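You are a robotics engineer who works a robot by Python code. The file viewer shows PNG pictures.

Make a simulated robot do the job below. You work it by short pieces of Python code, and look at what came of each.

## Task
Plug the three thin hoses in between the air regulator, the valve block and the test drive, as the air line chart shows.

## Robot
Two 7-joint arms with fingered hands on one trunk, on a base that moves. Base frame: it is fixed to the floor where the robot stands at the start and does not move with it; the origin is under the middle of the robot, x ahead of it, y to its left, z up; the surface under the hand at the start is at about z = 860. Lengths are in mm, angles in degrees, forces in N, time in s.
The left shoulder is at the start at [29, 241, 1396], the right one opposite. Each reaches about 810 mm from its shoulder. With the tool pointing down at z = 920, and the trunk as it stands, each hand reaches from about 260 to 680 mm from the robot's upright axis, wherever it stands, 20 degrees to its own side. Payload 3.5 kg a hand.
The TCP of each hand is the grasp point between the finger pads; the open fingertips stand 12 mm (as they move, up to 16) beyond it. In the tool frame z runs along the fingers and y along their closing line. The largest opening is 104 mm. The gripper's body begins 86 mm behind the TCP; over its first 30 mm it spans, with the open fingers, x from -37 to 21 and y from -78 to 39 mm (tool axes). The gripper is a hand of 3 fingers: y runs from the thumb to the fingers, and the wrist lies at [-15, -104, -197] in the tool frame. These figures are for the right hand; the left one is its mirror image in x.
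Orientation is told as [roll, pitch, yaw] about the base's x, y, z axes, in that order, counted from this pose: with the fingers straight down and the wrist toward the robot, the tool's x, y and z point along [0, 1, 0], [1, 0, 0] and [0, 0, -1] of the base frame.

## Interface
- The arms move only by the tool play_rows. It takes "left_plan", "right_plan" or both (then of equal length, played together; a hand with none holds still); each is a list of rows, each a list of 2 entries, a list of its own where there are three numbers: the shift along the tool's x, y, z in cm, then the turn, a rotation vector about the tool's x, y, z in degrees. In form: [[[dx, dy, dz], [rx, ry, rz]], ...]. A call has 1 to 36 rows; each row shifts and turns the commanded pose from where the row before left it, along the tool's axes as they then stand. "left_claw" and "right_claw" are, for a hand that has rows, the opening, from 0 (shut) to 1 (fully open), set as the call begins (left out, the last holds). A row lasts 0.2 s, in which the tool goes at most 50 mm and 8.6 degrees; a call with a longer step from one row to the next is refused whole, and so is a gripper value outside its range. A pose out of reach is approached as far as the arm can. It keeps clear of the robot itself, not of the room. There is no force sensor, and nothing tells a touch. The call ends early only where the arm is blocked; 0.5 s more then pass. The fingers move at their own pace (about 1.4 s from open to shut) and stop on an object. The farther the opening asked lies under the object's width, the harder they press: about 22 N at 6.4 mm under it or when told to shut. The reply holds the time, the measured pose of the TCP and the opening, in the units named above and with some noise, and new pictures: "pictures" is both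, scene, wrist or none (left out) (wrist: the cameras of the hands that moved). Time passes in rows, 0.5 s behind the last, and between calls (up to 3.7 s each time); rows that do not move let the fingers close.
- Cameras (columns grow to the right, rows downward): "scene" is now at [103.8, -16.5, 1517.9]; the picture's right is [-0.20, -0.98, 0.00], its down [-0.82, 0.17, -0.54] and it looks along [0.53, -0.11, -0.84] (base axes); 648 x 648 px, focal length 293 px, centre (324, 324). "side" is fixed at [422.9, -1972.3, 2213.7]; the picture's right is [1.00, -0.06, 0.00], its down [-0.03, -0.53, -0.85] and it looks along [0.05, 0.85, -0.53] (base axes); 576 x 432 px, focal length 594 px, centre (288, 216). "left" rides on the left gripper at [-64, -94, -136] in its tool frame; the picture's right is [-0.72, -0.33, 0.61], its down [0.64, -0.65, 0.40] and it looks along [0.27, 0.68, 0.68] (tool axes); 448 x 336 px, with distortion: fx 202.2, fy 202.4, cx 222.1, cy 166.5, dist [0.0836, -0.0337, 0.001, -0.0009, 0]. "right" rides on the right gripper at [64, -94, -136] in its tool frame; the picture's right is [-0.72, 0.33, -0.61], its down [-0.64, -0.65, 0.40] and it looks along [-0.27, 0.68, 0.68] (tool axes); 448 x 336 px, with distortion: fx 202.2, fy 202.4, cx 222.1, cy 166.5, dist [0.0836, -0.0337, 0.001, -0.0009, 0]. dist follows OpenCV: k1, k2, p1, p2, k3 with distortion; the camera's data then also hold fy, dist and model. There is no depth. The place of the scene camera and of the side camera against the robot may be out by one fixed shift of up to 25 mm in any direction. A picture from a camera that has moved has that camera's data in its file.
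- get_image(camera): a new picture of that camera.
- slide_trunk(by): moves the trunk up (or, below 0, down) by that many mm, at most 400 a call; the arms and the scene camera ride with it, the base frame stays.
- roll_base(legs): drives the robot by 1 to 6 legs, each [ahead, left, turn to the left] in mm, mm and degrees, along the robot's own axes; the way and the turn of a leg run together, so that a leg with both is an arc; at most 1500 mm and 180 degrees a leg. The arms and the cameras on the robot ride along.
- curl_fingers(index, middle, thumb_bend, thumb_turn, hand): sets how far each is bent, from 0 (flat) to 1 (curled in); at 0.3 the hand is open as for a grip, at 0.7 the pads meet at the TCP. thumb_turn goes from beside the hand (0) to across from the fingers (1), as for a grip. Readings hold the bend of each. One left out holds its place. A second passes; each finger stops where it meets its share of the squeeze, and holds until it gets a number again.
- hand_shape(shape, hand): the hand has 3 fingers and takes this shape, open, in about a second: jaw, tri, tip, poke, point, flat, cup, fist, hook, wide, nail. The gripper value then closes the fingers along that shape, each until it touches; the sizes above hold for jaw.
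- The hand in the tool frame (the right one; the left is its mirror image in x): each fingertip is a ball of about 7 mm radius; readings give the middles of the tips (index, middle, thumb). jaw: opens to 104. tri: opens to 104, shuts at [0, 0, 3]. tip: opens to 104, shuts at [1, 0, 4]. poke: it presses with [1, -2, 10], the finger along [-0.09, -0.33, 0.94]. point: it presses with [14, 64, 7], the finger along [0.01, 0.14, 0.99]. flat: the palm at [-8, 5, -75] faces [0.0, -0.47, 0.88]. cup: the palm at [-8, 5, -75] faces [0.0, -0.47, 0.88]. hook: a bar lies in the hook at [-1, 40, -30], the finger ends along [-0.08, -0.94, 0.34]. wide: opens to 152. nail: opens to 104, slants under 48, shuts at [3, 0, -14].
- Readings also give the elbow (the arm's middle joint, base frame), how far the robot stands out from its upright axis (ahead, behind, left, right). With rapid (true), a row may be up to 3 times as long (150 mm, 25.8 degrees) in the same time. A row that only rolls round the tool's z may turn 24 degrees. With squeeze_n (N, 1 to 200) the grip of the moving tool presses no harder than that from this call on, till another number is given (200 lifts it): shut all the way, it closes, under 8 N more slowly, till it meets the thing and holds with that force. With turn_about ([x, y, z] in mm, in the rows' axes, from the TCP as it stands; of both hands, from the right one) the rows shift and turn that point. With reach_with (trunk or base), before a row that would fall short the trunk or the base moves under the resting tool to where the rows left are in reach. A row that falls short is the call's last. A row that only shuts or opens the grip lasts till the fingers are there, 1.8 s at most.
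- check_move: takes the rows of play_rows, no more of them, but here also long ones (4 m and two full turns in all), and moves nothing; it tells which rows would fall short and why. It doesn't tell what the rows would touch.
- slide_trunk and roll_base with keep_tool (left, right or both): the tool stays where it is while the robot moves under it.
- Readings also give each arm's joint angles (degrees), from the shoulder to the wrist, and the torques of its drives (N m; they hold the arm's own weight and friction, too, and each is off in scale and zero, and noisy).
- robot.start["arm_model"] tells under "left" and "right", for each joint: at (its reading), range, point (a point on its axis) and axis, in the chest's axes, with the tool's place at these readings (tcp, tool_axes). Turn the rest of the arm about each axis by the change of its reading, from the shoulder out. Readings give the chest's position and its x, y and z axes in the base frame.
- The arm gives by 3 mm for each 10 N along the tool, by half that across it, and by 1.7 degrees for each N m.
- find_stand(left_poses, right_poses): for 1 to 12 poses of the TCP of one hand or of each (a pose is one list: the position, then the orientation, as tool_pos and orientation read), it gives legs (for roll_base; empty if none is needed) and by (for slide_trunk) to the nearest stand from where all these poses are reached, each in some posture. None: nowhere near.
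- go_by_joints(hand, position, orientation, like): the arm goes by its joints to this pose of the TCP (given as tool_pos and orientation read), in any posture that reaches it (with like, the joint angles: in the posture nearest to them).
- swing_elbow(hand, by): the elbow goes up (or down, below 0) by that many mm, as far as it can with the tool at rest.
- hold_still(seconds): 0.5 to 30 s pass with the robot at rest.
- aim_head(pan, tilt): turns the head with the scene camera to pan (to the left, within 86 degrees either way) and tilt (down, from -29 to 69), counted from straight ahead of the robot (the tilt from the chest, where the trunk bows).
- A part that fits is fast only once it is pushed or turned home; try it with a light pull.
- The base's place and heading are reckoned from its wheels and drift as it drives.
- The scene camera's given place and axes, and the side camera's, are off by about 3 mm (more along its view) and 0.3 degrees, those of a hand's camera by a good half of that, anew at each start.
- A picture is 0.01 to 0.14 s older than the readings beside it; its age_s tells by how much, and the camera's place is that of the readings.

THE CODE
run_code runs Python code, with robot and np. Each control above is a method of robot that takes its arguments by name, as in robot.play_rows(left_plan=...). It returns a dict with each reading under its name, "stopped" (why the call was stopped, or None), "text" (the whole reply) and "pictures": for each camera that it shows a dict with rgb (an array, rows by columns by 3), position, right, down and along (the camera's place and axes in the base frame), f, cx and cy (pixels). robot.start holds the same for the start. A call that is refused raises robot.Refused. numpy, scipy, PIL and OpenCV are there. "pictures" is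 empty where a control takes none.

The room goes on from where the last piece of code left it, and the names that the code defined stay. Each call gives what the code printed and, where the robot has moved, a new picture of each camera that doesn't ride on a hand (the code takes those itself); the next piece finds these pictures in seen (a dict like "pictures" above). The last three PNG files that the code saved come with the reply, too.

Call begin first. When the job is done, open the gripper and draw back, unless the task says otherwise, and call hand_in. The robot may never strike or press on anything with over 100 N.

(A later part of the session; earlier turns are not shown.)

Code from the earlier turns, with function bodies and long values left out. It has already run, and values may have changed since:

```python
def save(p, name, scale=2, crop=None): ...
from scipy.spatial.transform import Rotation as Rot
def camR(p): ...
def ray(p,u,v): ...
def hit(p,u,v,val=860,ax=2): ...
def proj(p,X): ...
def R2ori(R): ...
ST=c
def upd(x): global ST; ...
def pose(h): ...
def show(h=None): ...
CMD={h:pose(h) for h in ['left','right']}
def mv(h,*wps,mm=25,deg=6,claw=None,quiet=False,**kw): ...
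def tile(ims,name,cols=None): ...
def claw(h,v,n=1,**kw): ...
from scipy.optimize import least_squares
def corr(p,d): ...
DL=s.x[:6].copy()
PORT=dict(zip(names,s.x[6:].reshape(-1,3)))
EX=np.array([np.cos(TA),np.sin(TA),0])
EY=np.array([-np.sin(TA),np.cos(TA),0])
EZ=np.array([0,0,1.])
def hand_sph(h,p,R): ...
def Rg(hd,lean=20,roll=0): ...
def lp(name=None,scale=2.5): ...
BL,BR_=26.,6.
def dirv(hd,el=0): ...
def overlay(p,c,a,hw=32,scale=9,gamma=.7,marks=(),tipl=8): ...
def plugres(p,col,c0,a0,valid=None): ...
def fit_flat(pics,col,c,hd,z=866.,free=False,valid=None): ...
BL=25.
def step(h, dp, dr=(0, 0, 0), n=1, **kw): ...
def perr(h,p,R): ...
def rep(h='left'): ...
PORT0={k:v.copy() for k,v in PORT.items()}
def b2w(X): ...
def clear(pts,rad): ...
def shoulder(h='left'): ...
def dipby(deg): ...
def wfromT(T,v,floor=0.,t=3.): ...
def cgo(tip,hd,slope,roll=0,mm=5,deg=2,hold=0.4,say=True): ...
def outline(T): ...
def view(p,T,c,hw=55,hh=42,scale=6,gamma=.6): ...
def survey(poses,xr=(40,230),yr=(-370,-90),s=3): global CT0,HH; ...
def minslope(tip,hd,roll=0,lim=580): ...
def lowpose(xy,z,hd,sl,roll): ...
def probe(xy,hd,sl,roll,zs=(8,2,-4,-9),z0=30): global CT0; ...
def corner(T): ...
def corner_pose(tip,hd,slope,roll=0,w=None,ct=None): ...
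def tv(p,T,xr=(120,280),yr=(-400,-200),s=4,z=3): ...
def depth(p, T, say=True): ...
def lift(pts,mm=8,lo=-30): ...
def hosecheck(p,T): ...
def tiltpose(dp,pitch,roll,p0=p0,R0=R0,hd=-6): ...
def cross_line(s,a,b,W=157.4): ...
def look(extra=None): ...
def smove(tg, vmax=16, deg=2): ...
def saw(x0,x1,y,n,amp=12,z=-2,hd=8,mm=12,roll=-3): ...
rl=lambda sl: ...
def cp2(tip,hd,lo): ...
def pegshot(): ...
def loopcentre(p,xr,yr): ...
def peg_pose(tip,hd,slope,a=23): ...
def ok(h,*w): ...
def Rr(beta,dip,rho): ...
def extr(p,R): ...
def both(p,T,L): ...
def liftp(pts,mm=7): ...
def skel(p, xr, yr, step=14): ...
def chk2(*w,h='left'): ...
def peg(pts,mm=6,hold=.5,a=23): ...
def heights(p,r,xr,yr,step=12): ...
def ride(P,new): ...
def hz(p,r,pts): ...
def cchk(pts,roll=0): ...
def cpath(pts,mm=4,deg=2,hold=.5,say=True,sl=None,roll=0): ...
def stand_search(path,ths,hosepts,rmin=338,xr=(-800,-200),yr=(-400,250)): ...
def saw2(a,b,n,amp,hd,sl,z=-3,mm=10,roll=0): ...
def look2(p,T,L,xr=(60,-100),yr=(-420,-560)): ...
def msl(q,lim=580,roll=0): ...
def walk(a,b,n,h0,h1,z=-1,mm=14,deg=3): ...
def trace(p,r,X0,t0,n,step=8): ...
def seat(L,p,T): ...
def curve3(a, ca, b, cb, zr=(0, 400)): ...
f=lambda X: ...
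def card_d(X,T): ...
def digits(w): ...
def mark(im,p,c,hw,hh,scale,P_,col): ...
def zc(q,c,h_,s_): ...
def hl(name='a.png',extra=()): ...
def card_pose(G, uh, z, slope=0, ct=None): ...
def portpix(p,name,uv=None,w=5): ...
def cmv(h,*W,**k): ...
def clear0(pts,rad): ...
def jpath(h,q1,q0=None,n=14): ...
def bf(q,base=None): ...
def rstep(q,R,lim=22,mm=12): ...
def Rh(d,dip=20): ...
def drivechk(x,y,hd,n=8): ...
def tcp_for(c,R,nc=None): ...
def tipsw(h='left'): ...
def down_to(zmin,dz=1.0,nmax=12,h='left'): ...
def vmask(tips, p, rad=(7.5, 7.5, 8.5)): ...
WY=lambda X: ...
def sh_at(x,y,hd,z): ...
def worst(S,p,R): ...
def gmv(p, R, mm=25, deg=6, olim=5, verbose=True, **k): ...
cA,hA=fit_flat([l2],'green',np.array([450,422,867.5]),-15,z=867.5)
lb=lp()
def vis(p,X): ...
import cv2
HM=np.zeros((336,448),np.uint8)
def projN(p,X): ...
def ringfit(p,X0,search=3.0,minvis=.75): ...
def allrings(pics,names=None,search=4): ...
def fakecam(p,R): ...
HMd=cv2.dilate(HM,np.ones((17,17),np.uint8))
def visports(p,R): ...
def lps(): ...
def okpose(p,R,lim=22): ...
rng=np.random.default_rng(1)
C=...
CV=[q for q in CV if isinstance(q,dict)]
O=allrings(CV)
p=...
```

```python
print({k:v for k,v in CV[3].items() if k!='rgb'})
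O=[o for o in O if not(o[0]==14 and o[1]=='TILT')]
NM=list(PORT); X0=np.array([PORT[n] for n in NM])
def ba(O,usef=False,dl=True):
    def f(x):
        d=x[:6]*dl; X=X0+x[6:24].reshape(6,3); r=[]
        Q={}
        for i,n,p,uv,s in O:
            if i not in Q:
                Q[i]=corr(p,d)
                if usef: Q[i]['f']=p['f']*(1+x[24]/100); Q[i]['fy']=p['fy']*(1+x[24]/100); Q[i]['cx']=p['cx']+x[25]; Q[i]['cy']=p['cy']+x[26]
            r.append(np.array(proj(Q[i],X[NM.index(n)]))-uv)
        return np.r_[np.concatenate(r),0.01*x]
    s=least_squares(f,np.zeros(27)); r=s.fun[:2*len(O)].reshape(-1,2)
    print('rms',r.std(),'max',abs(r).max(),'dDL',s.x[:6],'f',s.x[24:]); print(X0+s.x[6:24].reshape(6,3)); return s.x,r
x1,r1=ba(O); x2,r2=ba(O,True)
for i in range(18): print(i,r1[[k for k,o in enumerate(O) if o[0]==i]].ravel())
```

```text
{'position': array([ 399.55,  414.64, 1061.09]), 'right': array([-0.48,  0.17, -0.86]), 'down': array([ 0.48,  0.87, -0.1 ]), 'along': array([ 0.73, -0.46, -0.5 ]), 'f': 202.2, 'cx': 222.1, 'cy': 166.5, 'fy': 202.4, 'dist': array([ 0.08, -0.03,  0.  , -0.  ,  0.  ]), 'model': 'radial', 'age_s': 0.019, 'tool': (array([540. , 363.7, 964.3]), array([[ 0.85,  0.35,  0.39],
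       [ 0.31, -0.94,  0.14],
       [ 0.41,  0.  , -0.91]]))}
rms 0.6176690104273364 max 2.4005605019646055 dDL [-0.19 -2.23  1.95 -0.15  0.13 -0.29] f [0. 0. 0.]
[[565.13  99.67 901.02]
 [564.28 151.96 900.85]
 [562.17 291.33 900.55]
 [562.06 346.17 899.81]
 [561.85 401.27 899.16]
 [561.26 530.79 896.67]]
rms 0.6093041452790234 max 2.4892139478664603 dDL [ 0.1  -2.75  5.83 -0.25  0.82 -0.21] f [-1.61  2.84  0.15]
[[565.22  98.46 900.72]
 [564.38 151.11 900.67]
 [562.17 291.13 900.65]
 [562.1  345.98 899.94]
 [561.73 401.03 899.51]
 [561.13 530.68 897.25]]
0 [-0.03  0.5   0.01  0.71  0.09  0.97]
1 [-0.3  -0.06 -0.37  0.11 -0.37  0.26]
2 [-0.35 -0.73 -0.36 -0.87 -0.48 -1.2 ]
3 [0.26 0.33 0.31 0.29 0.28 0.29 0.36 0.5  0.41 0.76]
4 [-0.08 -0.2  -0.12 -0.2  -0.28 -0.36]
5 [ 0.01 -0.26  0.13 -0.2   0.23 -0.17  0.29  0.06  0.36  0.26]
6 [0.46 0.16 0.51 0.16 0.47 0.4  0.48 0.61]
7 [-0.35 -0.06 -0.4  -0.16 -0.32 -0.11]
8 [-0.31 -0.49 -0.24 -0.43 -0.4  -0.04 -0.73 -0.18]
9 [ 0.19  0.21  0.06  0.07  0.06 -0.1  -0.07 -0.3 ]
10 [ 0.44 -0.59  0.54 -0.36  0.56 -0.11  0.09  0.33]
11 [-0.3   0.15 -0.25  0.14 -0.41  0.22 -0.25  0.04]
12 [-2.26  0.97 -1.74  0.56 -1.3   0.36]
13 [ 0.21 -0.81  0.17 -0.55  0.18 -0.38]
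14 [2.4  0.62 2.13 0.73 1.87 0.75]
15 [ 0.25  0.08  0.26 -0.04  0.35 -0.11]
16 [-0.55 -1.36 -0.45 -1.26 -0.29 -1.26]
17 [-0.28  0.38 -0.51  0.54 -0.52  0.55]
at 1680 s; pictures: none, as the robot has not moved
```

```python
DL=DL+x1[:6]; print(DL)
for k,n in enumerate(NM):
    PORT[n]=X0[k]+x1[6+3*k:9+3*k]; PORT0[n]=b2w(PORT[n])
print(PORT0)
NCP=np.array([-2.7,-0.8,-10.8])   # where the barrel's axis lies in the nail pinch (tool frame)
gmv(tcp_for([430,400,930],Rg(50,10,0)),Rg(50,10,0)); pa=lps()
gmv(tcp_for([430,430,920],Rg(4,15,0)),Rg(4,15,0)); pb=lps()
cA,hA=fit_flat([pa,pb],'green',cA,hA,z=867.5,valid=lambda X:HM[X[:,1].astype(int),X[:,0].astype(int)]==0); print(cA,hA)
print(fit_flat([pa,pb],'green',cA,hA,z=867.5,free=True,valid=lambda X:HM[X[:,1].astype(int),X[:,0].astype(int)]==0))
tile([overlay(q,cA,dirv(hA),hw=30,scale=9) for q in (pa,pb)],'a.png')
```

```text
[ 0.72 -0.88 -0.46 -0.02 -0.06 -0.17]
{'LIFT': array([585.85,  20.27, 901.02]), 'TILT': array([588.46,  72.5 , 900.85]), 'TWO': array([595.55, 211.71, 900.55]), 'ONE': array([599.06, 266.44, 899.81]), 'FEED': array([602.49, 321.43, 899.16]), 'OUT': array([610.45, 450.71, 896.67])}
at [433.0, 402.2, 916.5] [10.1, -0.1, -40.0] q [-23.4, 18.7, 42.1, 114.5, 49.0, -69.1, -44.7] elb [61.5, 442.7, 1075.9] arm {} hand path {} t 1682.4
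at [435.2, 429.6, 907.9] [15.0, -0.2, -85.9] q [-24.2, 35.9, 40.1, 92.8, 81.4, -78.2, -96.9] elb [113.7, 500.0, 1111.7] arm {} hand path {} t 1685.5
Traceback (most recent call last):
  File "code277", line 8, in <module>
    cA,hA=fit_flat([pa,pb],'green',cA,hA,z=867.5,valid=lambda X:HM[X[:,1].astype(int),X[:,0].astype(int)]==0); print(cA,hA)
          ~~~~~~~~^^^^^^^^^^^^^^^^^^^^^^^^^^^^^^^^^^^^^^^^^^^^^^^^^^^^^^^^^^^^^^^^^^^^^^^^^^^^^^^^^^^^^^^^^^^
  File "code26", line 33, in fit_flat
    F=[plugres(p,col,c,dirv(hd),valid) for p in pics]
       ~~~~~~~^^^^^^^^^^^^^^^^^^^^^^^^
  File "code26", line 27, in plugres
    X,v,sd=X[ok],v[ok],sd[ok]; hi=np.percentile(v[sd<0],60); lo=np.median(v[sd>2.5])
                                  ~~~~~~~~~~~~~^^^^^^^^^^^^
IndexError: index -1 is out of bounds for axis 0 with size 0
at 1686 s; pictures: scene, side
```

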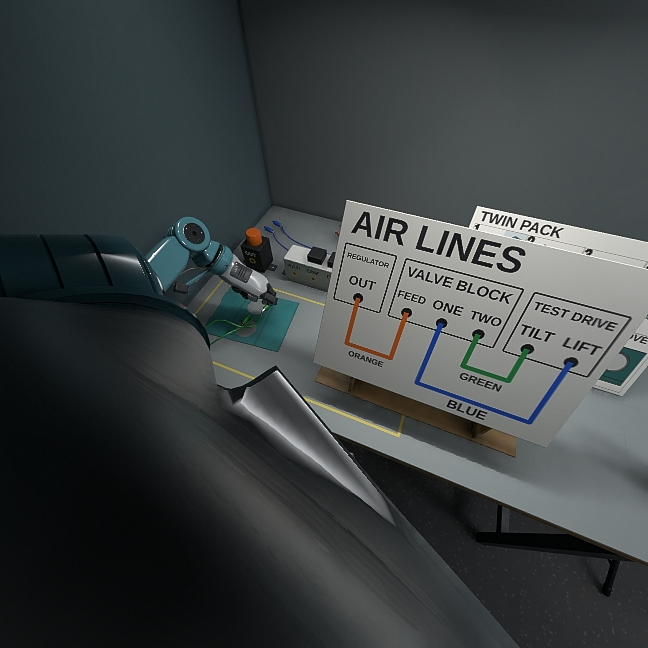

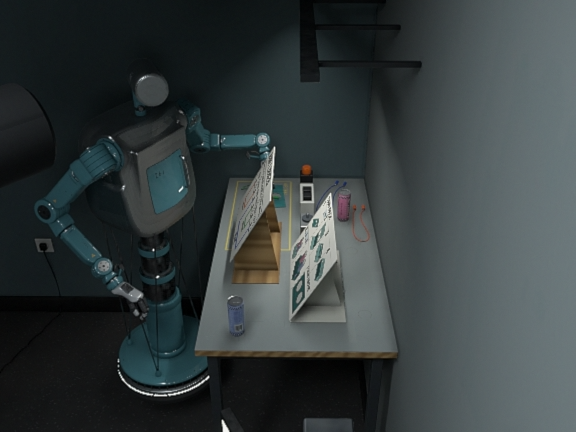

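```python
notHM=lambda X:HM[X[:,1].astype(int),X[:,0].astype(int)]==0
def look_at(c,R,at=(-30,8,35),**k):
    gmv(np.array(c)-R@np.array(at,float),R,verbose=False,**k); return lps()
R=Rg(4,15,0)
claw('left',0.22)
pb=look_at(cA,R)
cA,hA=fit_flat([pb],'green',cA,hA,z=867.5,valid=notHM); print(cA,hA)
overlay(pb,cA,dirv(hA),hw=45,scale=9).save('a.png'); show('left')
```

```text
[495.46 422.28 867.5 ] 95.11062051459669
left [484.9, 424.8, 908.8] [14.9, -0.2, -85.8] w 22.4 q [-14.3, 41.1, 33.7, 83.3, 80.9, -77.9, -97.0] elb [161.5, 497.6, 1118.5]
 base [-40.8, 96.3, -26.9] chest [-23.8, 85.8, 1333.9] [0.8892, -0.455, -0.0481] out [350.0, 244.0, 665.0, 352.0] t 1688.0
at 1688 s; pictures: scene, side, a.png
```

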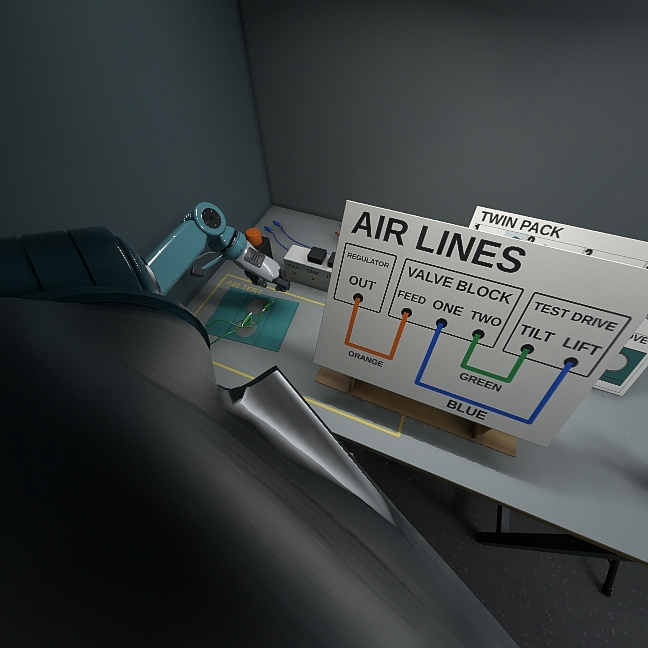

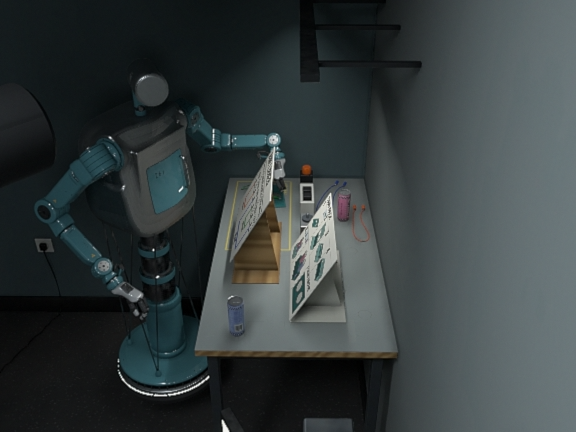

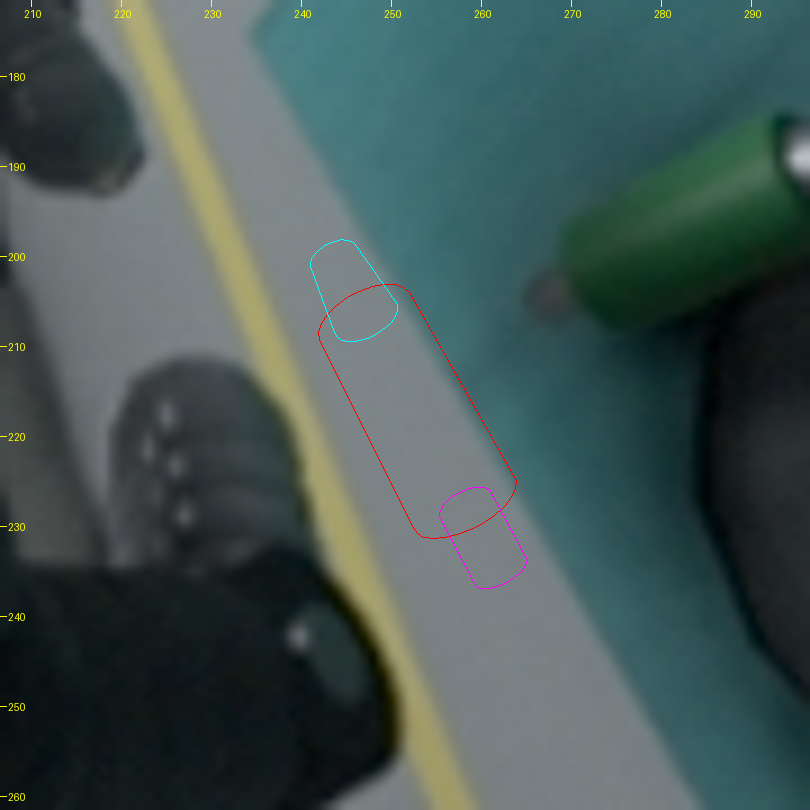

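```python
def colr(p,col):
    a=p['rgb'].astype(float);R,G,B=a[...,0],a[...,1],a[...,2];s=a.sum(2)+25
    return {'green':(G-np.maximum(R,B)),'blue':(B-(R+G)/2),'orange':(R-(G+B)/2)}[col]/s
cA,hA=fit_flat([pb],'green',hit(pb,283,196,867.5),-8,z=867.5,valid=notHM); print(cA,hA)
overlay(pb,cA,dirv(hA),hw=45,scale=9).save('a.png')
```

```text
[454.54 427.94 867.5 ] -13.47562617360726
at 1688 s; pictures: a.png
```

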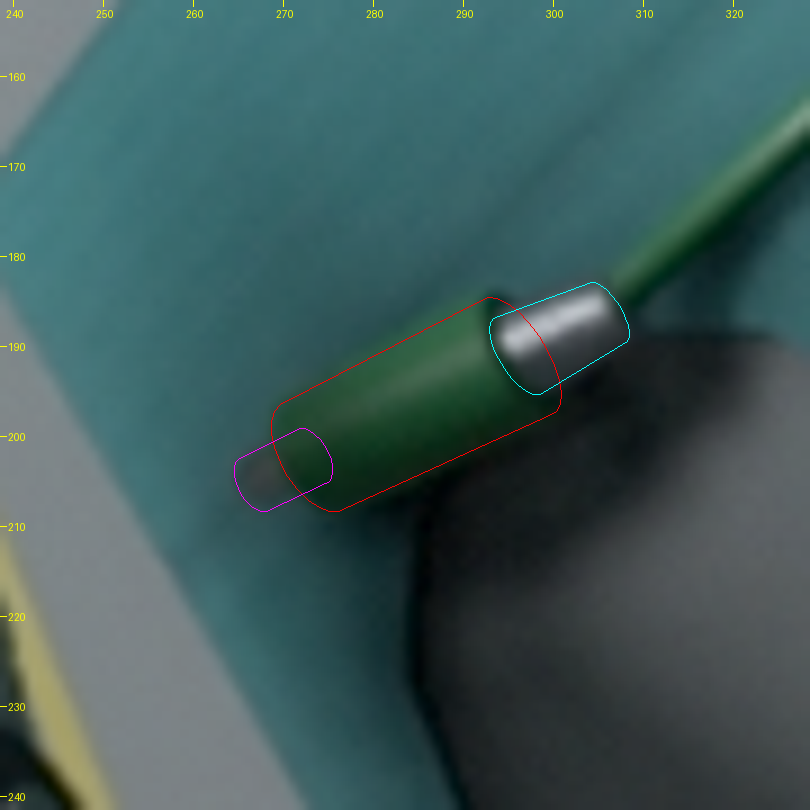

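```python
def pinchpos(nc=None):
    p,R=pose('left'); return p+R@(NCP if nc is None else nc)
def settle(tg,R,nc=None,tol=0.5,n=4,axes=(1,1,1),lim=4):
    # nudges the command until the measured tool point nc is at tg
    for i in range(n):
        e=(np.array(tg)-pinchpos(nc))*axes
        er=np.degrees(Rot.from_matrix(R@pose('left')[1].T).as_rotvec())
        if np.abs(e).max()<tol: break
        nom=tcp_for(tg,R,NCP if nc is None else nc); new=CMD['left'][0]+0.8*e
        new=nom*np.array(axes)+np.clip(new-nom,-lim,lim)*np.array(axes)+CMD['left'][0]*(1-np.array(axes))
        step('left',new-CMD['left'][0])
    return np.array(tg)-pinchpos(nc)
def approach(c,hd,lean=15,roll=0,off=-6.0,dyaw=3,hz=9):
    R=Rg(hd+dyaw,lean,roll); g=np.array(c)+off*dirv(hd)
    gmv(tcp_for(g+[0,0,30],R,NCP),R,verbose=False)
    mv('left',(tcp_for(g+[0,0,hz],R,NCP),R),mm=6,quiet=True)
    print('settle',settle(g+[0,0,hz],R,axes=(1,1,0)),pinchpos())
    return g,R
g,R=approach(cA,hA)
pc=lps(); c2,h2=fit_flat([pc],'green',cA,hA,z=867.5,valid=vmask(ST['left_fingertips'],pc)); print(c2,h2)
T=tipsw(); overlay(pc,c2,dirv(h2),hw=40,scale=10,marks=[proj(pc,T[0]),proj(pc,T[2])]).save('a.png'); print(T)
```

```text
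settle [ 0.4  -0.29  0.59] [448.31 429.63 875.91]
[455.26 429.41 867.5 ] -15.687552948418569
[array([444.17, 411.01, 879.42]), array([450.91, 432.11, 914.05]), array([451.39, 447.31, 880.49])]
at 1692 s; pictures: scene, side, a.png
```

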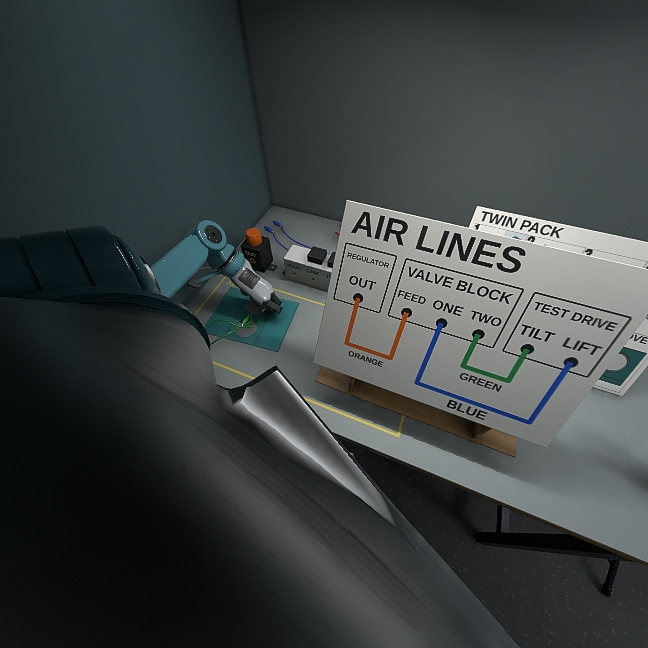

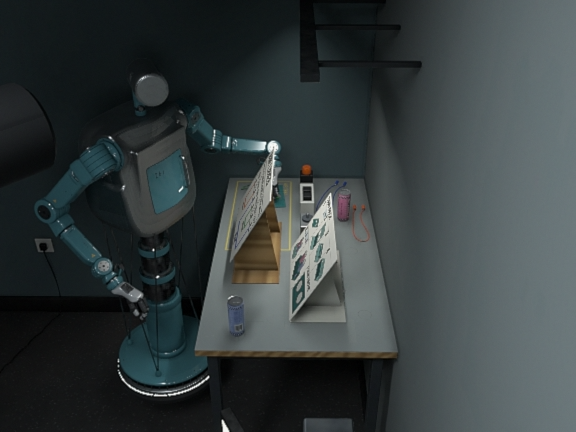

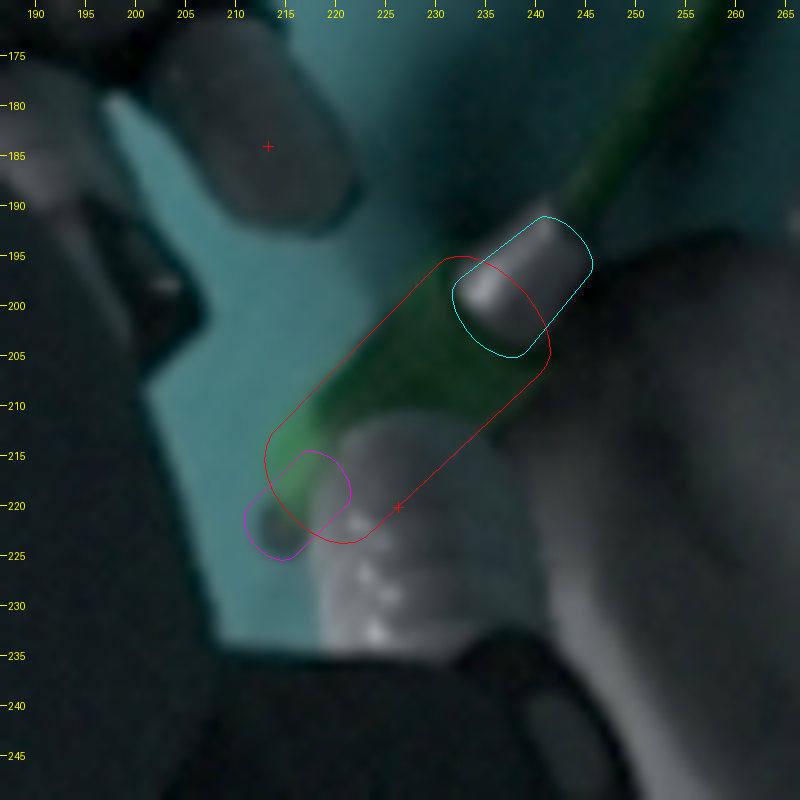

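```python
def touch(zexp,g=None,dz=1.0,nmax=16,verbose=True):
    # steps down until the measured height stalls near zexp (pinch height)
    H=[]
    for i in range(nmax):
        z=pinchpos()[2]; d=min(3.0,max(dz,z-zexp-2))
        lat=np.zeros(3)
        if g is not None and z>zexp+1.5: lat=np.clip(0.5*(np.array(g)-pinchpos()),-.7,.7)*[1,1,0]
        step('left',lat+[0,0,-d]); z=pinchpos()[2]; H.append((z,perr('left',*CMD['left'])[0][2],np.array(ST['left_joint torques'])))
        if verbose: print('   ',pinchpos(),'e',round(H[-1][1],1),'tq',ST['left_joint torques'][:6],ST['left_fingertips'][0],ST['left_fingertips'][2])
        if len(H)>=3 and H[-3][0]-z<0.45 and z<zexp+3: return z
        if z<zexp-3: return z
    return z
g=(cA+c2)/2-6*dirv(-14.5)
touch(867.5,g)
```

```text
[447.91 429.33 873.81] e -0.3 tq [2.63, 9.49, 3.07, 3.42, 0.64, 0.0] [-2.6, 18.2, -14.2] [-1.8, -18.8, -15.3]
    [447.91 428.64 872.01] e -1.5 tq [2.66, 9.74, 3.13, 3.53, 0.62, 0.02] [-2.6, 18.2, -14.2] [-1.8, -18.8, -15.3]
    [451.21 429.13 866.81] e 1.2 tq [2.58, 10.47, 3.09, 3.4, 0.64, -0.06] [-2.6, 18.2, -14.2] [-1.8, -18.8, -15.3]
    [450.81 428.83 866.41] e 0.6 tq [2.01, 9.96, 2.89, 3.22, 0.48, -0.09] [-2.6, 18.2, -14.2] [-1.8, -18.8, -15.3]
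    [450.81 429.33 866.41] e -0.4 tq [1.3, 9.34, 2.05, 2.14, 0.03, -0.09] [-1.4, 19.7, -14.6] [-1.8, -18.8, -15.3]
at 1695 s; pictures: scene, side
```

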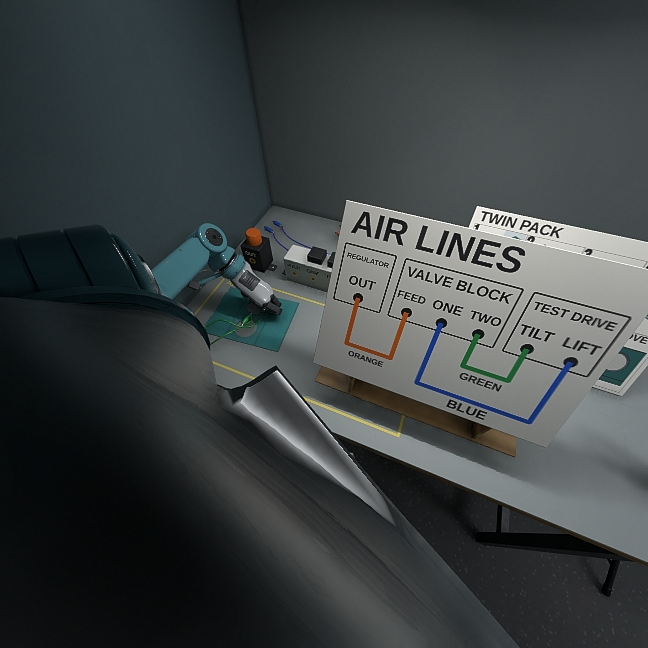

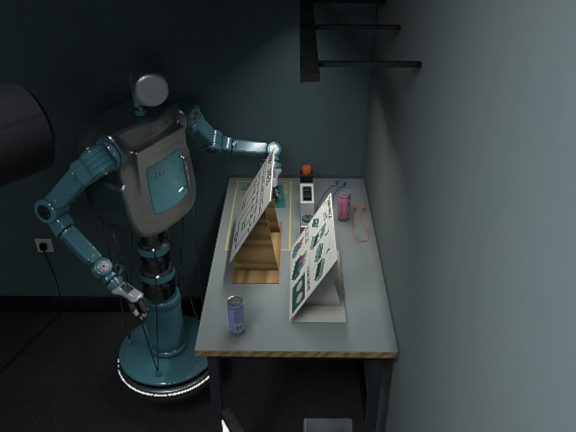

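```python
step('left',[-2.5,0.5,0.8]); print(pinchpos()); rep()
if pinchpos()[0]>449.8: step('left',[-1.2,0,0]); print(pinchpos()); rep()
step('left',[0,0,-0.8]); print(pinchpos()); rep()
claw('left',0.0,squeeze_n=5); print(pinchpos()); rep()
pd=lps(); tp=ST['left_fingertips']
c3,h3=fit_flat([pd],'green',c2,h2,z=867.5,valid=vmask(tp,pd)); P_,R_=pd['tool']; print(c3,h3,'in hand',R_.T@(c3-P_),R_.T@dirv(h3))
step('left',[0,0,16],n=3); pe=lps(); rep()
P2,R2=pe['tool']
tile([overlay(pd,c3,dirv(h3),hw=28,scale=10),overlay(pe,P2+R2@R_.T@(c3-P_),R2@R_.T@dirv(h3),hw=28,scale=10)],'a.png')
```

```text
[446.81 429.83 868.01]
  p [452.0, 428.0, 858.3] cmd-p [ 1.12  1.   -1.24] o [15.2, -0.3, -100.5] tq [0.86, 8.59, 2.3, 3.09, 0.27, -0.19, 0.07] tips [-1.4, 19.7, -14.6] [-1.8, -18.8, -15.3] w 22.9
[446.61 429.73 867.91]
  p [451.8, 427.9, 858.2] cmd-p [ 1.32  1.1  -1.94] o [15.2, -0.3, -100.5] tq [0.05, 8.3, 2.28, 2.06, 0.06, -0.31, -0.01] tips [-1.4, 19.7, -14.6] [-1.8, -18.8, -15.3] w 22.8
[445.7  429.34 867.  ]
  p [450.9, 427.5, 857.3] cmd-p [ 2.22  1.5  -1.04] o [15.3, -0.3, -100.6] tq [0.95, 9.46, 2.95, 3.0, 0.12, 0.05, 0.03] tips [-2.8, 11.0, -15.4] [-3.0, -12.3, -15.7] w 10.1
[455.33 428.03 867.5 ] -13.370733144872665 in hand [ 6.23 -1.29 -8.57] [0.96 0.05 0.26]
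  p [453.2, 429.3, 871.6] cmd-p [-0.08 -0.3   0.66] o [15.3, -0.3, -100.6] tq [2.52, 9.53, 3.49, 3.55, 0.69, -0.05, 0.02] tips [-3.5, 11.7, -13.1] [-3.4, -13.6, -15.2] w 7.8
at 1700 s; pictures: scene, side, a.png
```

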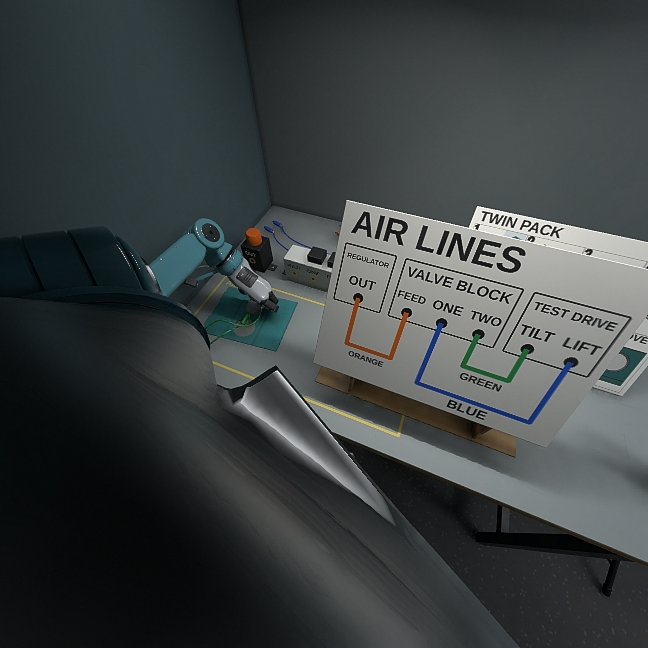

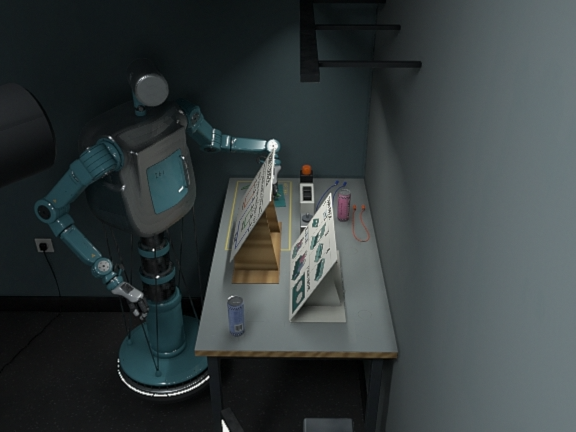

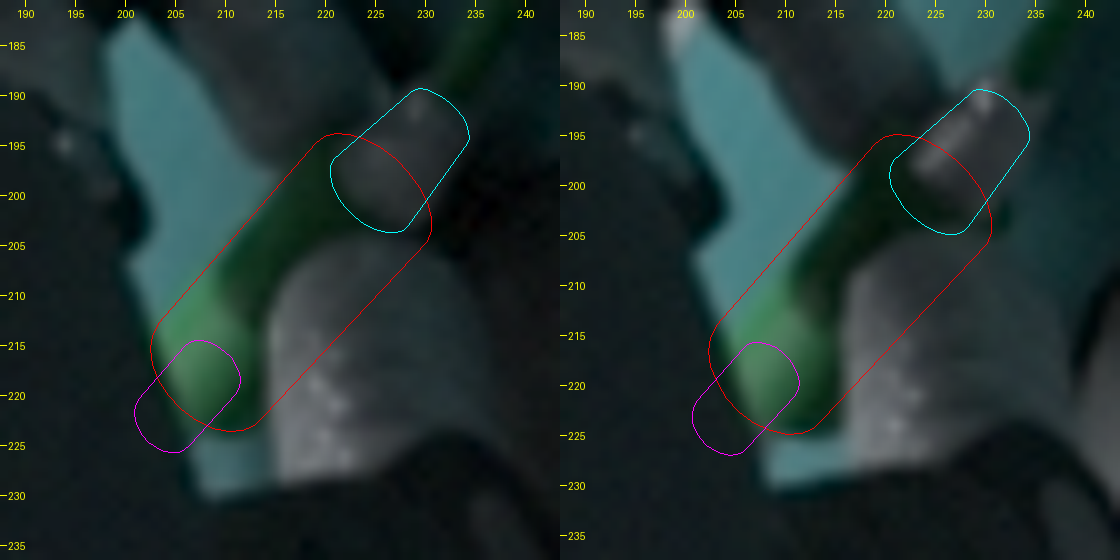

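```python
TIPL=9.0
def inhand(p,col,c0,a0,tips,sig=(1.5,.5,1.5,2.,6.),ref=None,w=0.12):
    # c0,a0: barrel centre and axis in the tool frame (start); ref: prior
    P_,R_=p['tool']; cr,ar=ref or (c0,a0); piv=NCP
    def mk(x):
        Q=Rot.from_euler('zy',[x[3],-x[4]],degrees=True).as_matrix(); return piv+Q@(cr-piv)+x[:3],Q@ar
    c,a=c0,a0; x=np.zeros(5); vm=vmask(tips,p)
    for it in range(3):
        F=plugres(p,col,P_+R_@c,R_@a,vm)
        def f(x):
            c,a=mk(x); return np.r_[F(P_+R_@c,R_@a),x/np.array(sig)*w*4]
        s=least_squares(f,x,loss='soft_l1',f_scale=.4); x=s.x; c,a=mk(x)
    return c,a,x
def ovh(p,c,a,hw=28,scale=10,marks=()):
    P_,R_=p['tool']; return overlay(p,P_+R_@c,R_@a,hw=hw,scale=scale,marks=marks,tipl=TIPL,gamma=.55)
REF=(R_.T@(c3-P_),R_.T@dirv(h3))
IH=inhand(pe,'green',*REF,ST['left_fingertips']); print(IH)
def Rfor(a,roll=0,ax=None):
    # hand attitude that lays the in-hand axis a along the port's axis
    ax=EX if ax is None else ax
    R0=Rg(np.degrees(np.arctan2(ax[1],ax[0])),np.degrees(np.arctan2(a[2],a[0])),roll); v=R0@a; k=np.cross(v,ax)
    return Rot.from_rotvec(k/np.linalg.norm(k)*np.arcsin(np.linalg.norm(k))).as_matrix()@R0
def tipof(ih): return ih[0]+ih[1]*(BL/2+TIPL)
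R=Rfor(IH[1]); print(R2ori(R),EX,BL,BR_)
gmv(tcp_for([480,410,905],R,NCP),R,mm=12,deg=4)
gmv(tcp_for(PORT['TWO']-10*EX,R,tipof(IH)),R,mm=15,deg=4)
pf=lps(); rep(); IH2=inhand(pf,'green',IH[0],IH[1],ST['left_fingertips'],ref=REF); print(IH2)
tile([ovh(pe,*IH[:2]),ovh(pf,*IH2[:2],marks=[proj(pf,PORT['TWO'])])],'a.png'); save(pf,'b.png',2.5)
for i,n,p,uv,s in allrings([pf]): print(n,uv-proj(p,PORT[n]),s)
```

```text
(array([ 5.23, -1.49, -7.72]), array([0.96, 0.03, 0.29]), array([-0.93, -0.06,  0.6 , -0.88,  1.6 ]))
[ 16.91   0.   -88.34] [ 1. -0.  0.] 25.0 6.0
at [484.3, 410.1, 896.5] [17.0, -0.2, -88.4] q [-13.7, 39.4, 31.7, 83.8, 80.2, -76.1, -100.1] elb [162.2, 490.1, 1111.5] arm {} hand path {'table': 36} t 1701.3
at [527.6, 288.8, 892.8] [17.0, -0.2, -88.4] q [1.4, 35.4, 14.5, 86.2, 68.4, -70.9, -85.8] elb [207.3, 439.9, 1092.3] arm {} hand path {'valve': 26} t 1704.1
  p [527.5, 289.0, 892.8] cmd-p [ 0.46  0.91 -1.16] o [17.0, -0.2, -88.4] tq [5.04, 8.16, 3.04, 4.54, 0.65, 0.3, 0.01] tips [-2.7, 10.1, -13.4] [-3.4, -13.6, -15.2] w 8.9
(array([ 7.33, -2.01, -8.09]), array([0.97, 0.  , 0.25]), array([ 1.1 , -0.28,  0.62, -2.79, -0.89]))
ONE [0.78 2.06] 1.6496438270655913
at 1705 s; pictures: scene, side, a.png, b.png
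```

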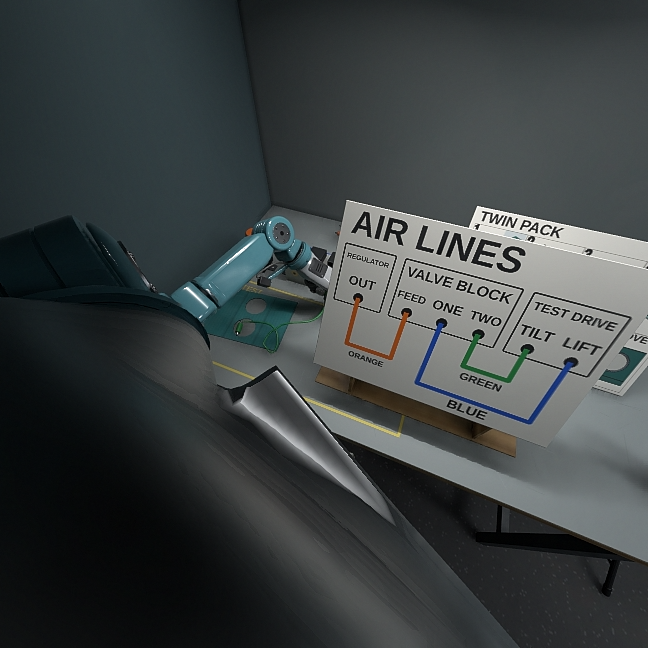

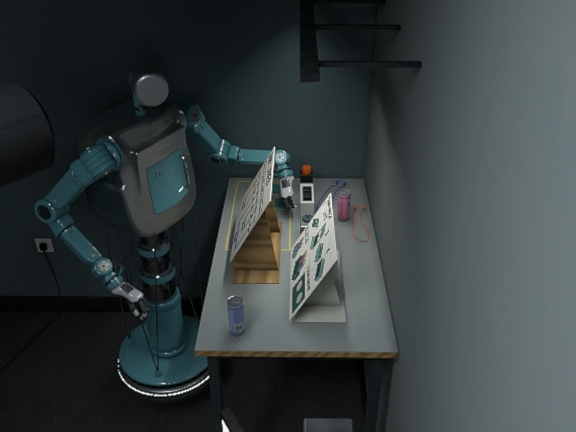

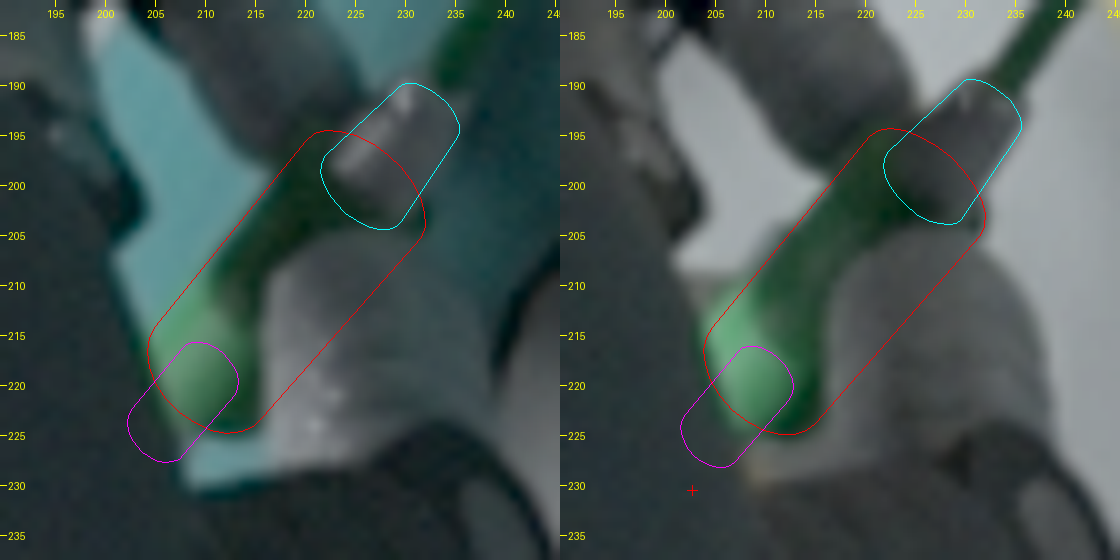

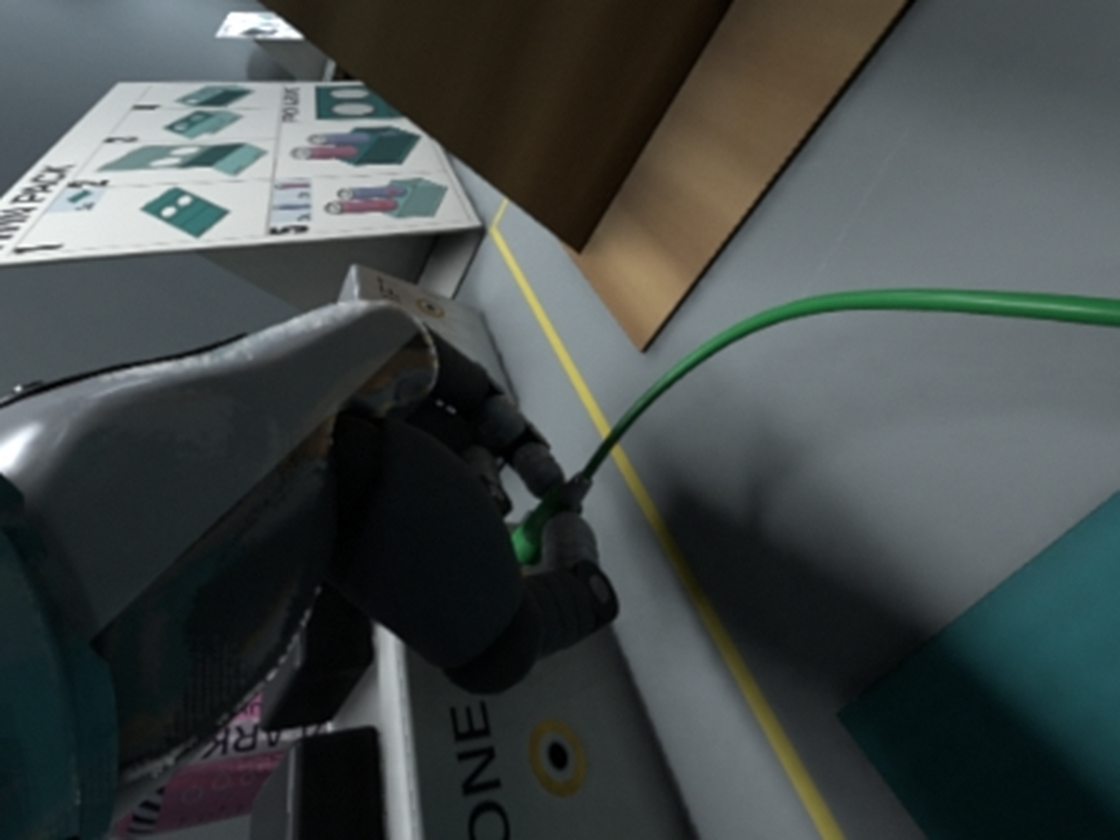

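```python
def faceoff(p,n):
    r=ringfit(p,PORT[n],4)
    if r is None: return None
    o,d=ray(p,*r[0]); X=o+d*((PORT[n]-o)@EX)/(d@EX); return X-PORT[n]
off=faceoff(pf,'ONE'); print(off)
TG=PORT['TWO']+off*0.8
TIP=(tipof(IH)+tipof(IH2)+tipof(REF))/3; AX=(IH[1]+IH2[1]+REF[1]); AX/=np.linalg.norm(AX); print(TIP,AX)
def terr(): 
    e=pinchpos(TIP)-TG; return np.array([e@EX,e@EY,e[2]])
def creep(xgoal,dx=1.5,gain=.6,nmax=14,lat=(0,0),verbose=True,emax=4.5):
    for i in range(nmax):
        e=terr()-[0,lat[0],lat[1]]
        if e[0]>=xgoal-0.3: break
        step('left',min(dx,max(xgoal-e[0],.5))*EX-np.clip(gain*e[1],-1,1)*EY-np.clip(gain*e[2],-1,1)*EZ)
        ce=perr('left',*CMD['left'])[0]
        if verbose: print('  tip',terr(),'cmd-p',ce,'tq',ST['left_joint torques'],ST['left_fingertips'][0],ST['left_fingertips'][2],ST['left_gripper_width'])
        if ce@EX>emax: print('  resisted'); break
creep(-2.0)
pg=lps(); print(terr(),faceoff(pg,'ONE'))
tile([ovh(pf,*IH2[:2]),ovh(pg,*IH2[:2],marks=[proj(pg,TG)])],'a.png')
```

```text
[ 0.01  1.29 -0.21]
[26.96 -1.   -2.37] [0.96 0.03 0.27]
  tip [-10.42   0.18   0.96] cmd-p [ 2.76  0.   -0.56] tq [5.85, 8.5, 3.1, 4.33, 0.72, 0.35, -0.02] [-2.7, 10.1, -13.4] [-3.4, -13.6, -15.2] 8.9
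  tip [-6.25 -0.2   1.15] cmd-p [ 0.06  0.29 -1.23] tq [5.76, 8.57, 2.68, 4.39, 0.55, 0.26, 0.07] [-2.7, 10.1, -13.4] [-3.4, -13.6, -15.2] 8.9
  tip [-6.25 -0.32 -0.15] cmd-p [ 1.56  0.5  -0.62] tq [5.91, 8.29, 2.83, 4.2, 0.69, 0.32, -0.02] [-2.7, 10.1, -13.4] [-3.4, -13.6, -15.2] 8.9
  tip [-4.62  0.55 -1.14] cmd-p [ 1.46 -0.11  0.37] tq [5.96, 8.65, 2.72, 4.31, 0.67, 0.22, -0.01] [-2.7, 10.1, -13.4] [-2.3, -14.1, -15.0] 8.8
  tip [-3.12 -0.15  0.36] cmd-p [ 1.46  0.26 -0.45] tq [6.02, 8.52, 2.84, 4.37, 0.6, 0.3, 0.02] [-2.7, 10.1, -13.4] [-2.3, -14.1, -15.0] 8.8
  tip [-1.02  0.46 -0.94] cmd-p [ 0.48 -0.26  0.64] tq [5.34, 8.1, 3.27, 4.76, 0.73, 0.34, -0.02] [-2.7, 10.1, -13.4] [-2.3, -14.1, -15.0] 8.8
[-1.32  0.66 -0.84] [ 0.01  1.29 -1.2 ]
at 1708 s; pictures: scene, side, a.png
```

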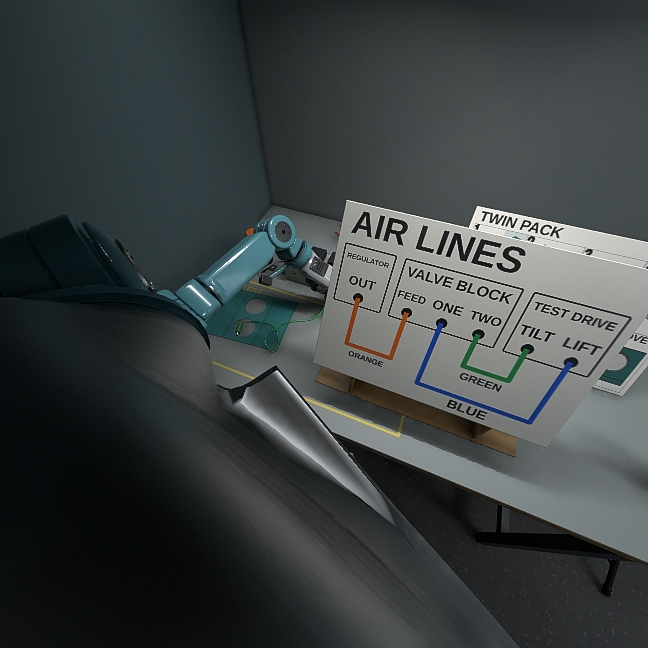

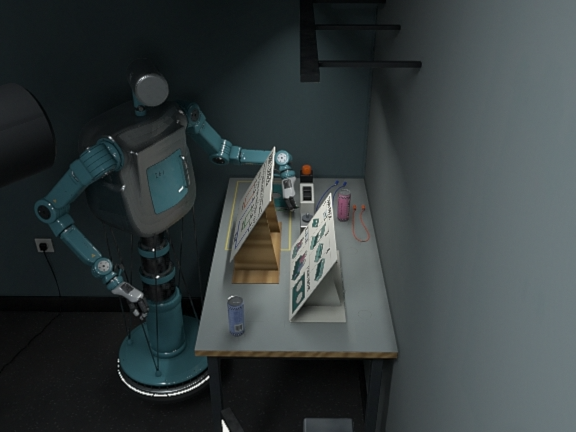

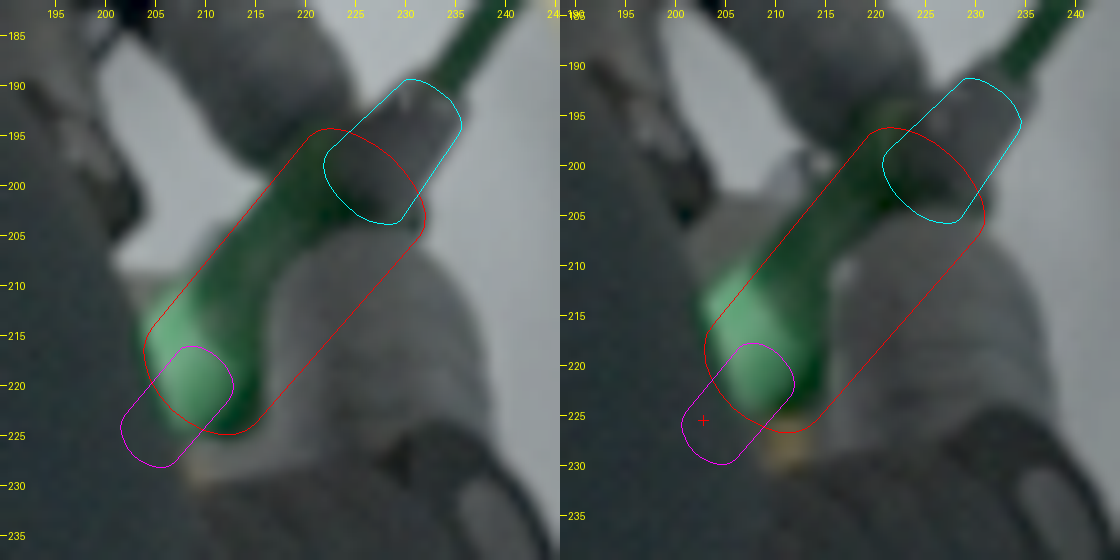

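```python
for q in [pb,pc,pd,pe,pf,pg]+CV[10:]:
    P_,R_=q['tool']; print(R_.T@(np.array(q['position'])-P_),(R_.T@camR(q).T).T.ravel()*100,proj(q,P_+R_@TIP),q['age_s'])
```

```text
[ -65.77  -93.84 -134.67] [-72.03 -32.39  61.34  63.94 -65.29  40.61  26.9   68.47  67.73] [204.12 226.56] 0.031
[ -65.17  -94.28 -135.21] [-72.08 -32.53  61.2   63.87 -65.46  40.44  26.91  68.24  67.96] [204.46 225.32] 0.043
[ -65.95  -95.86 -135.82] [-72.26 -32.24  61.15  63.63 -65.59  40.6   27.02  68.25  67.91] [203.9  224.25] 0.024
[ -65.88  -94.37 -135.38] [-72.24 -32.45  61.06  63.7  -65.59  40.5   26.91  68.16  68.05] [203.71 225.5 ] 0.05
[ -64.33  -95.72 -135.63] [-72.06 -32.32  61.34  63.86 -65.41  40.55  27.02  68.39  67.77] [205.48 223.68] 0.029
[ -66.15  -95.37 -135.87] [-72.   -32.26  61.44  63.9  -65.36  40.56  27.07  68.47  67.67] [204.59 225.37] 0.023
[ -61.66  -95.41 -134.66] [-71.76 -32.66  61.52  64.31 -64.98  40.52  26.74  68.64  67.63] [207.15 222.95] 0.022
[ -63.52  -97.05 -136.53] [-71.75 -32.46  61.63  64.28 -64.95  40.62  26.84  68.76  67.47] [206.97 223.2 ] 0.043
[ -64.53  -97.3  -135.27] [-71.68 -32.7   61.59  64.44 -64.8   40.6   26.63  68.79  67.52] [204.89 223.65] 0.032
[ -64.48  -96.28 -135.13] [-71.71 -32.48  61.67  64.23 -65.13  40.39  27.04  68.58  67.57] [205.48 223.58] 0.02
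[ -63.19  -96.71 -136.41] [-71.75 -32.74  61.48  64.29 -65.09  40.37  26.8   68.5   67.75] [206.74 222.73] 0.025
[ -63.53  -98.19 -134.96] [-71.81 -32.3   61.65  64.17 -65.    40.7   26.92  68.79  67.4 ] [205.59 221.67] 0.031
[ -63.48  -98.67 -134.44] [-71.71 -32.43  61.7   64.25 -65.06  40.48  27.02  68.67  67.49] [205.14 220.7 ] 0.035
[ -66.36  -95.81 -134.  ] [-71.62 -32.36  61.84  64.25 -65.16  40.32  27.24  68.61  67.46] [203.76 224.86] 0.023
at 1708 s; pictures: none, as the robot has not moved
```

```python
CAMP=np.array([-64,-94,-136.]); CAMR=np.mean([(q['tool'][1].T@camR(q).T).T for q in CV],0); u_,_,v_=np.linalg.svd(CAMR); CAMR=u_@v_
def camat(q,P_,R_,cp=None,cr=None):
    z=dict(q); z['position']=P_+R_@(CAMP if cp is None else cp); z['right'],z['down'],z['along']=(CAMR if cr is None else cr)@R_.T; z['tool']=(P_,R_); return z
O0=O
for name,F in (('cmd',lambda i:camat(CV[i],C[i][1],C[i][2])),('tool',lambda i:camat(CV[i],*CV[i]['tool'])),('cam',lambda i:CV[i])):
    Q=[F(i) for i in range(18)]; print(name); xx,rr=ba([(i,n,Q[i],uv,s) for i,n,p,uv,s in O0])
print(np.array([np.r_[CV[i]['tool'][0]-C[i][1], np.array(CV[i]['position'])-camat(CV[i],C[i][1],C[i][2])['position'],np.degrees(Rot.from_matrix(CV[i]['tool'][1]@C[i][2].T).as_rotvec()),np.degrees(Rot.from_matrix(camR(CV[i]).T@camR(camat(CV[i],C[i][1],C[i][2]))).as_rotvec())] for i in range(18)]))
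```

```text
cmd
rms 0.7060131410491549 max 1.743605341382903 dDL [ 2.47 -3.35 -2.25 -0.67 -0.4   0.05] f [0. 0. 0.]
[[565.92  98.32 899.01]
 [565.01 150.01 899.2 ]
 [563.74 290.49 899.18]
 [563.43 345.77 899.  ]
 [563.24 401.62 898.58]
 [558.74 528.7  899.33]]
tool
rms 0.6264398572101114 max 1.3724296746865434 dDL [ 1.3   0.42  0.31 -0.    0.2  -0.02] f [0. 0. 0.]
[[564.19 100.15 899.91]
 [563.87 152.26 899.89]
 [562.48 291.04 899.64]
 [562.03 345.98 899.55]
 [561.21 400.97 900.02]
 [565.82 533.81 892.78]]
cam
rms 0.6176690104273364 max 2.4005605019646055 dDL [-0.19 -2.23  1.95 -0.15  0.13 -0.29] f [0. 0. 0.]
[[565.13  99.67 901.02]
 [564.28 151.96 900.85]
 [562.17 291.33 900.55]
 [562.06 346.17 899.81]
 [561.85 401.27 899.16]
 [561.26 530.79 896.67]]
[[-0.33 -0.66 -0.42  1.04  2.6   1.8  -0.2   0.49  0.   -0.13  0.65 -0.05]
 [-1.77 -0.7   1.15 -1.41  3.57 -0.53 -0.3   0.39 -0.08 -0.32  0.34 -0.11]
 [-0.26 -0.91  0.77 -0.4   3.66 -0.8  -0.3   0.39 -0.08 -0.23  0.2  -0.01]
 [-1.42 -1.37  1.2  -1.21  0.73  1.79 -0.27  0.44  0.2  -0.27  0.44  0.11]
 [ 0.31 -1.06 -1.63 -1.01  3.97 -1.58  0.13 -0.37 -0.22  0.02 -0.25 -0.17]
 [-0.3   0.17  1.65 -1.8   2.58  0.16 -0.28 -0.1   0.2  -0.18 -0.22  0.22]
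 [ 1.91  2.47  1.2  -0.69  2.41  0.35 -0.2   0.08  0.36 -0.1   0.09  0.33]
 [ 0.83  1.66  0.93 -2.28  2.83 -0.6  -0.01 -0.14  0.3   0.01 -0.18  0.3 ]
 [-1.57  1.38  0.98 -3.17  3.54  0.07  0.21 -0.09 -0.1   0.1  -0.03 -0.06]
 [ 0.23 -0.62  3.67 -3.88  1.92  2.76 -0.09  0.05  0.1  -0.03 -0.    0.15]
 [-1.41 -0.39  1.57 -1.72  2.89  0.84 -0.15 -0.26 -0.   -0.19 -0.16 -0.04]
 [-1.1   0.58  0.91 -3.57  2.18  1.14 -0.22  0.01  0.16 -0.29 -0.03  0.1 ]
 [-1.17 -0.03  0.14 -4.06  0.43 -1.02 -0.19  0.03  0.06 -0.22  0.07 -0.13]
 [-0.67 -0.22 -0.19 -3.34  0.86 -0.91 -0.33 -0.14 -0.1  -0.3  -0.15 -0.02]
 [-0.15 -1.5   1.16 -2.94 -0.44  1.09 -0.02 -0.1  -0.   -0.06  0.06  0.02]
 [ 0.96 -0.27  1.13 -3.1  -0.25  0.43 -0.02  0.1   0.   -0.06 -0.06  0.03]
 [ 0.33 -0.59  1.32 -4.23 -0.47  0.12 -0.02  0.1   0.    0.01  0.06  0.05]
 [-2.2  -0.08  2.35 -5.06 -1.79  0.87 -0.33 -0.36 -0.12 -0.17 -0.35 -0.02]]
at 1708 s; pictures: none, as the robot has not moved
```

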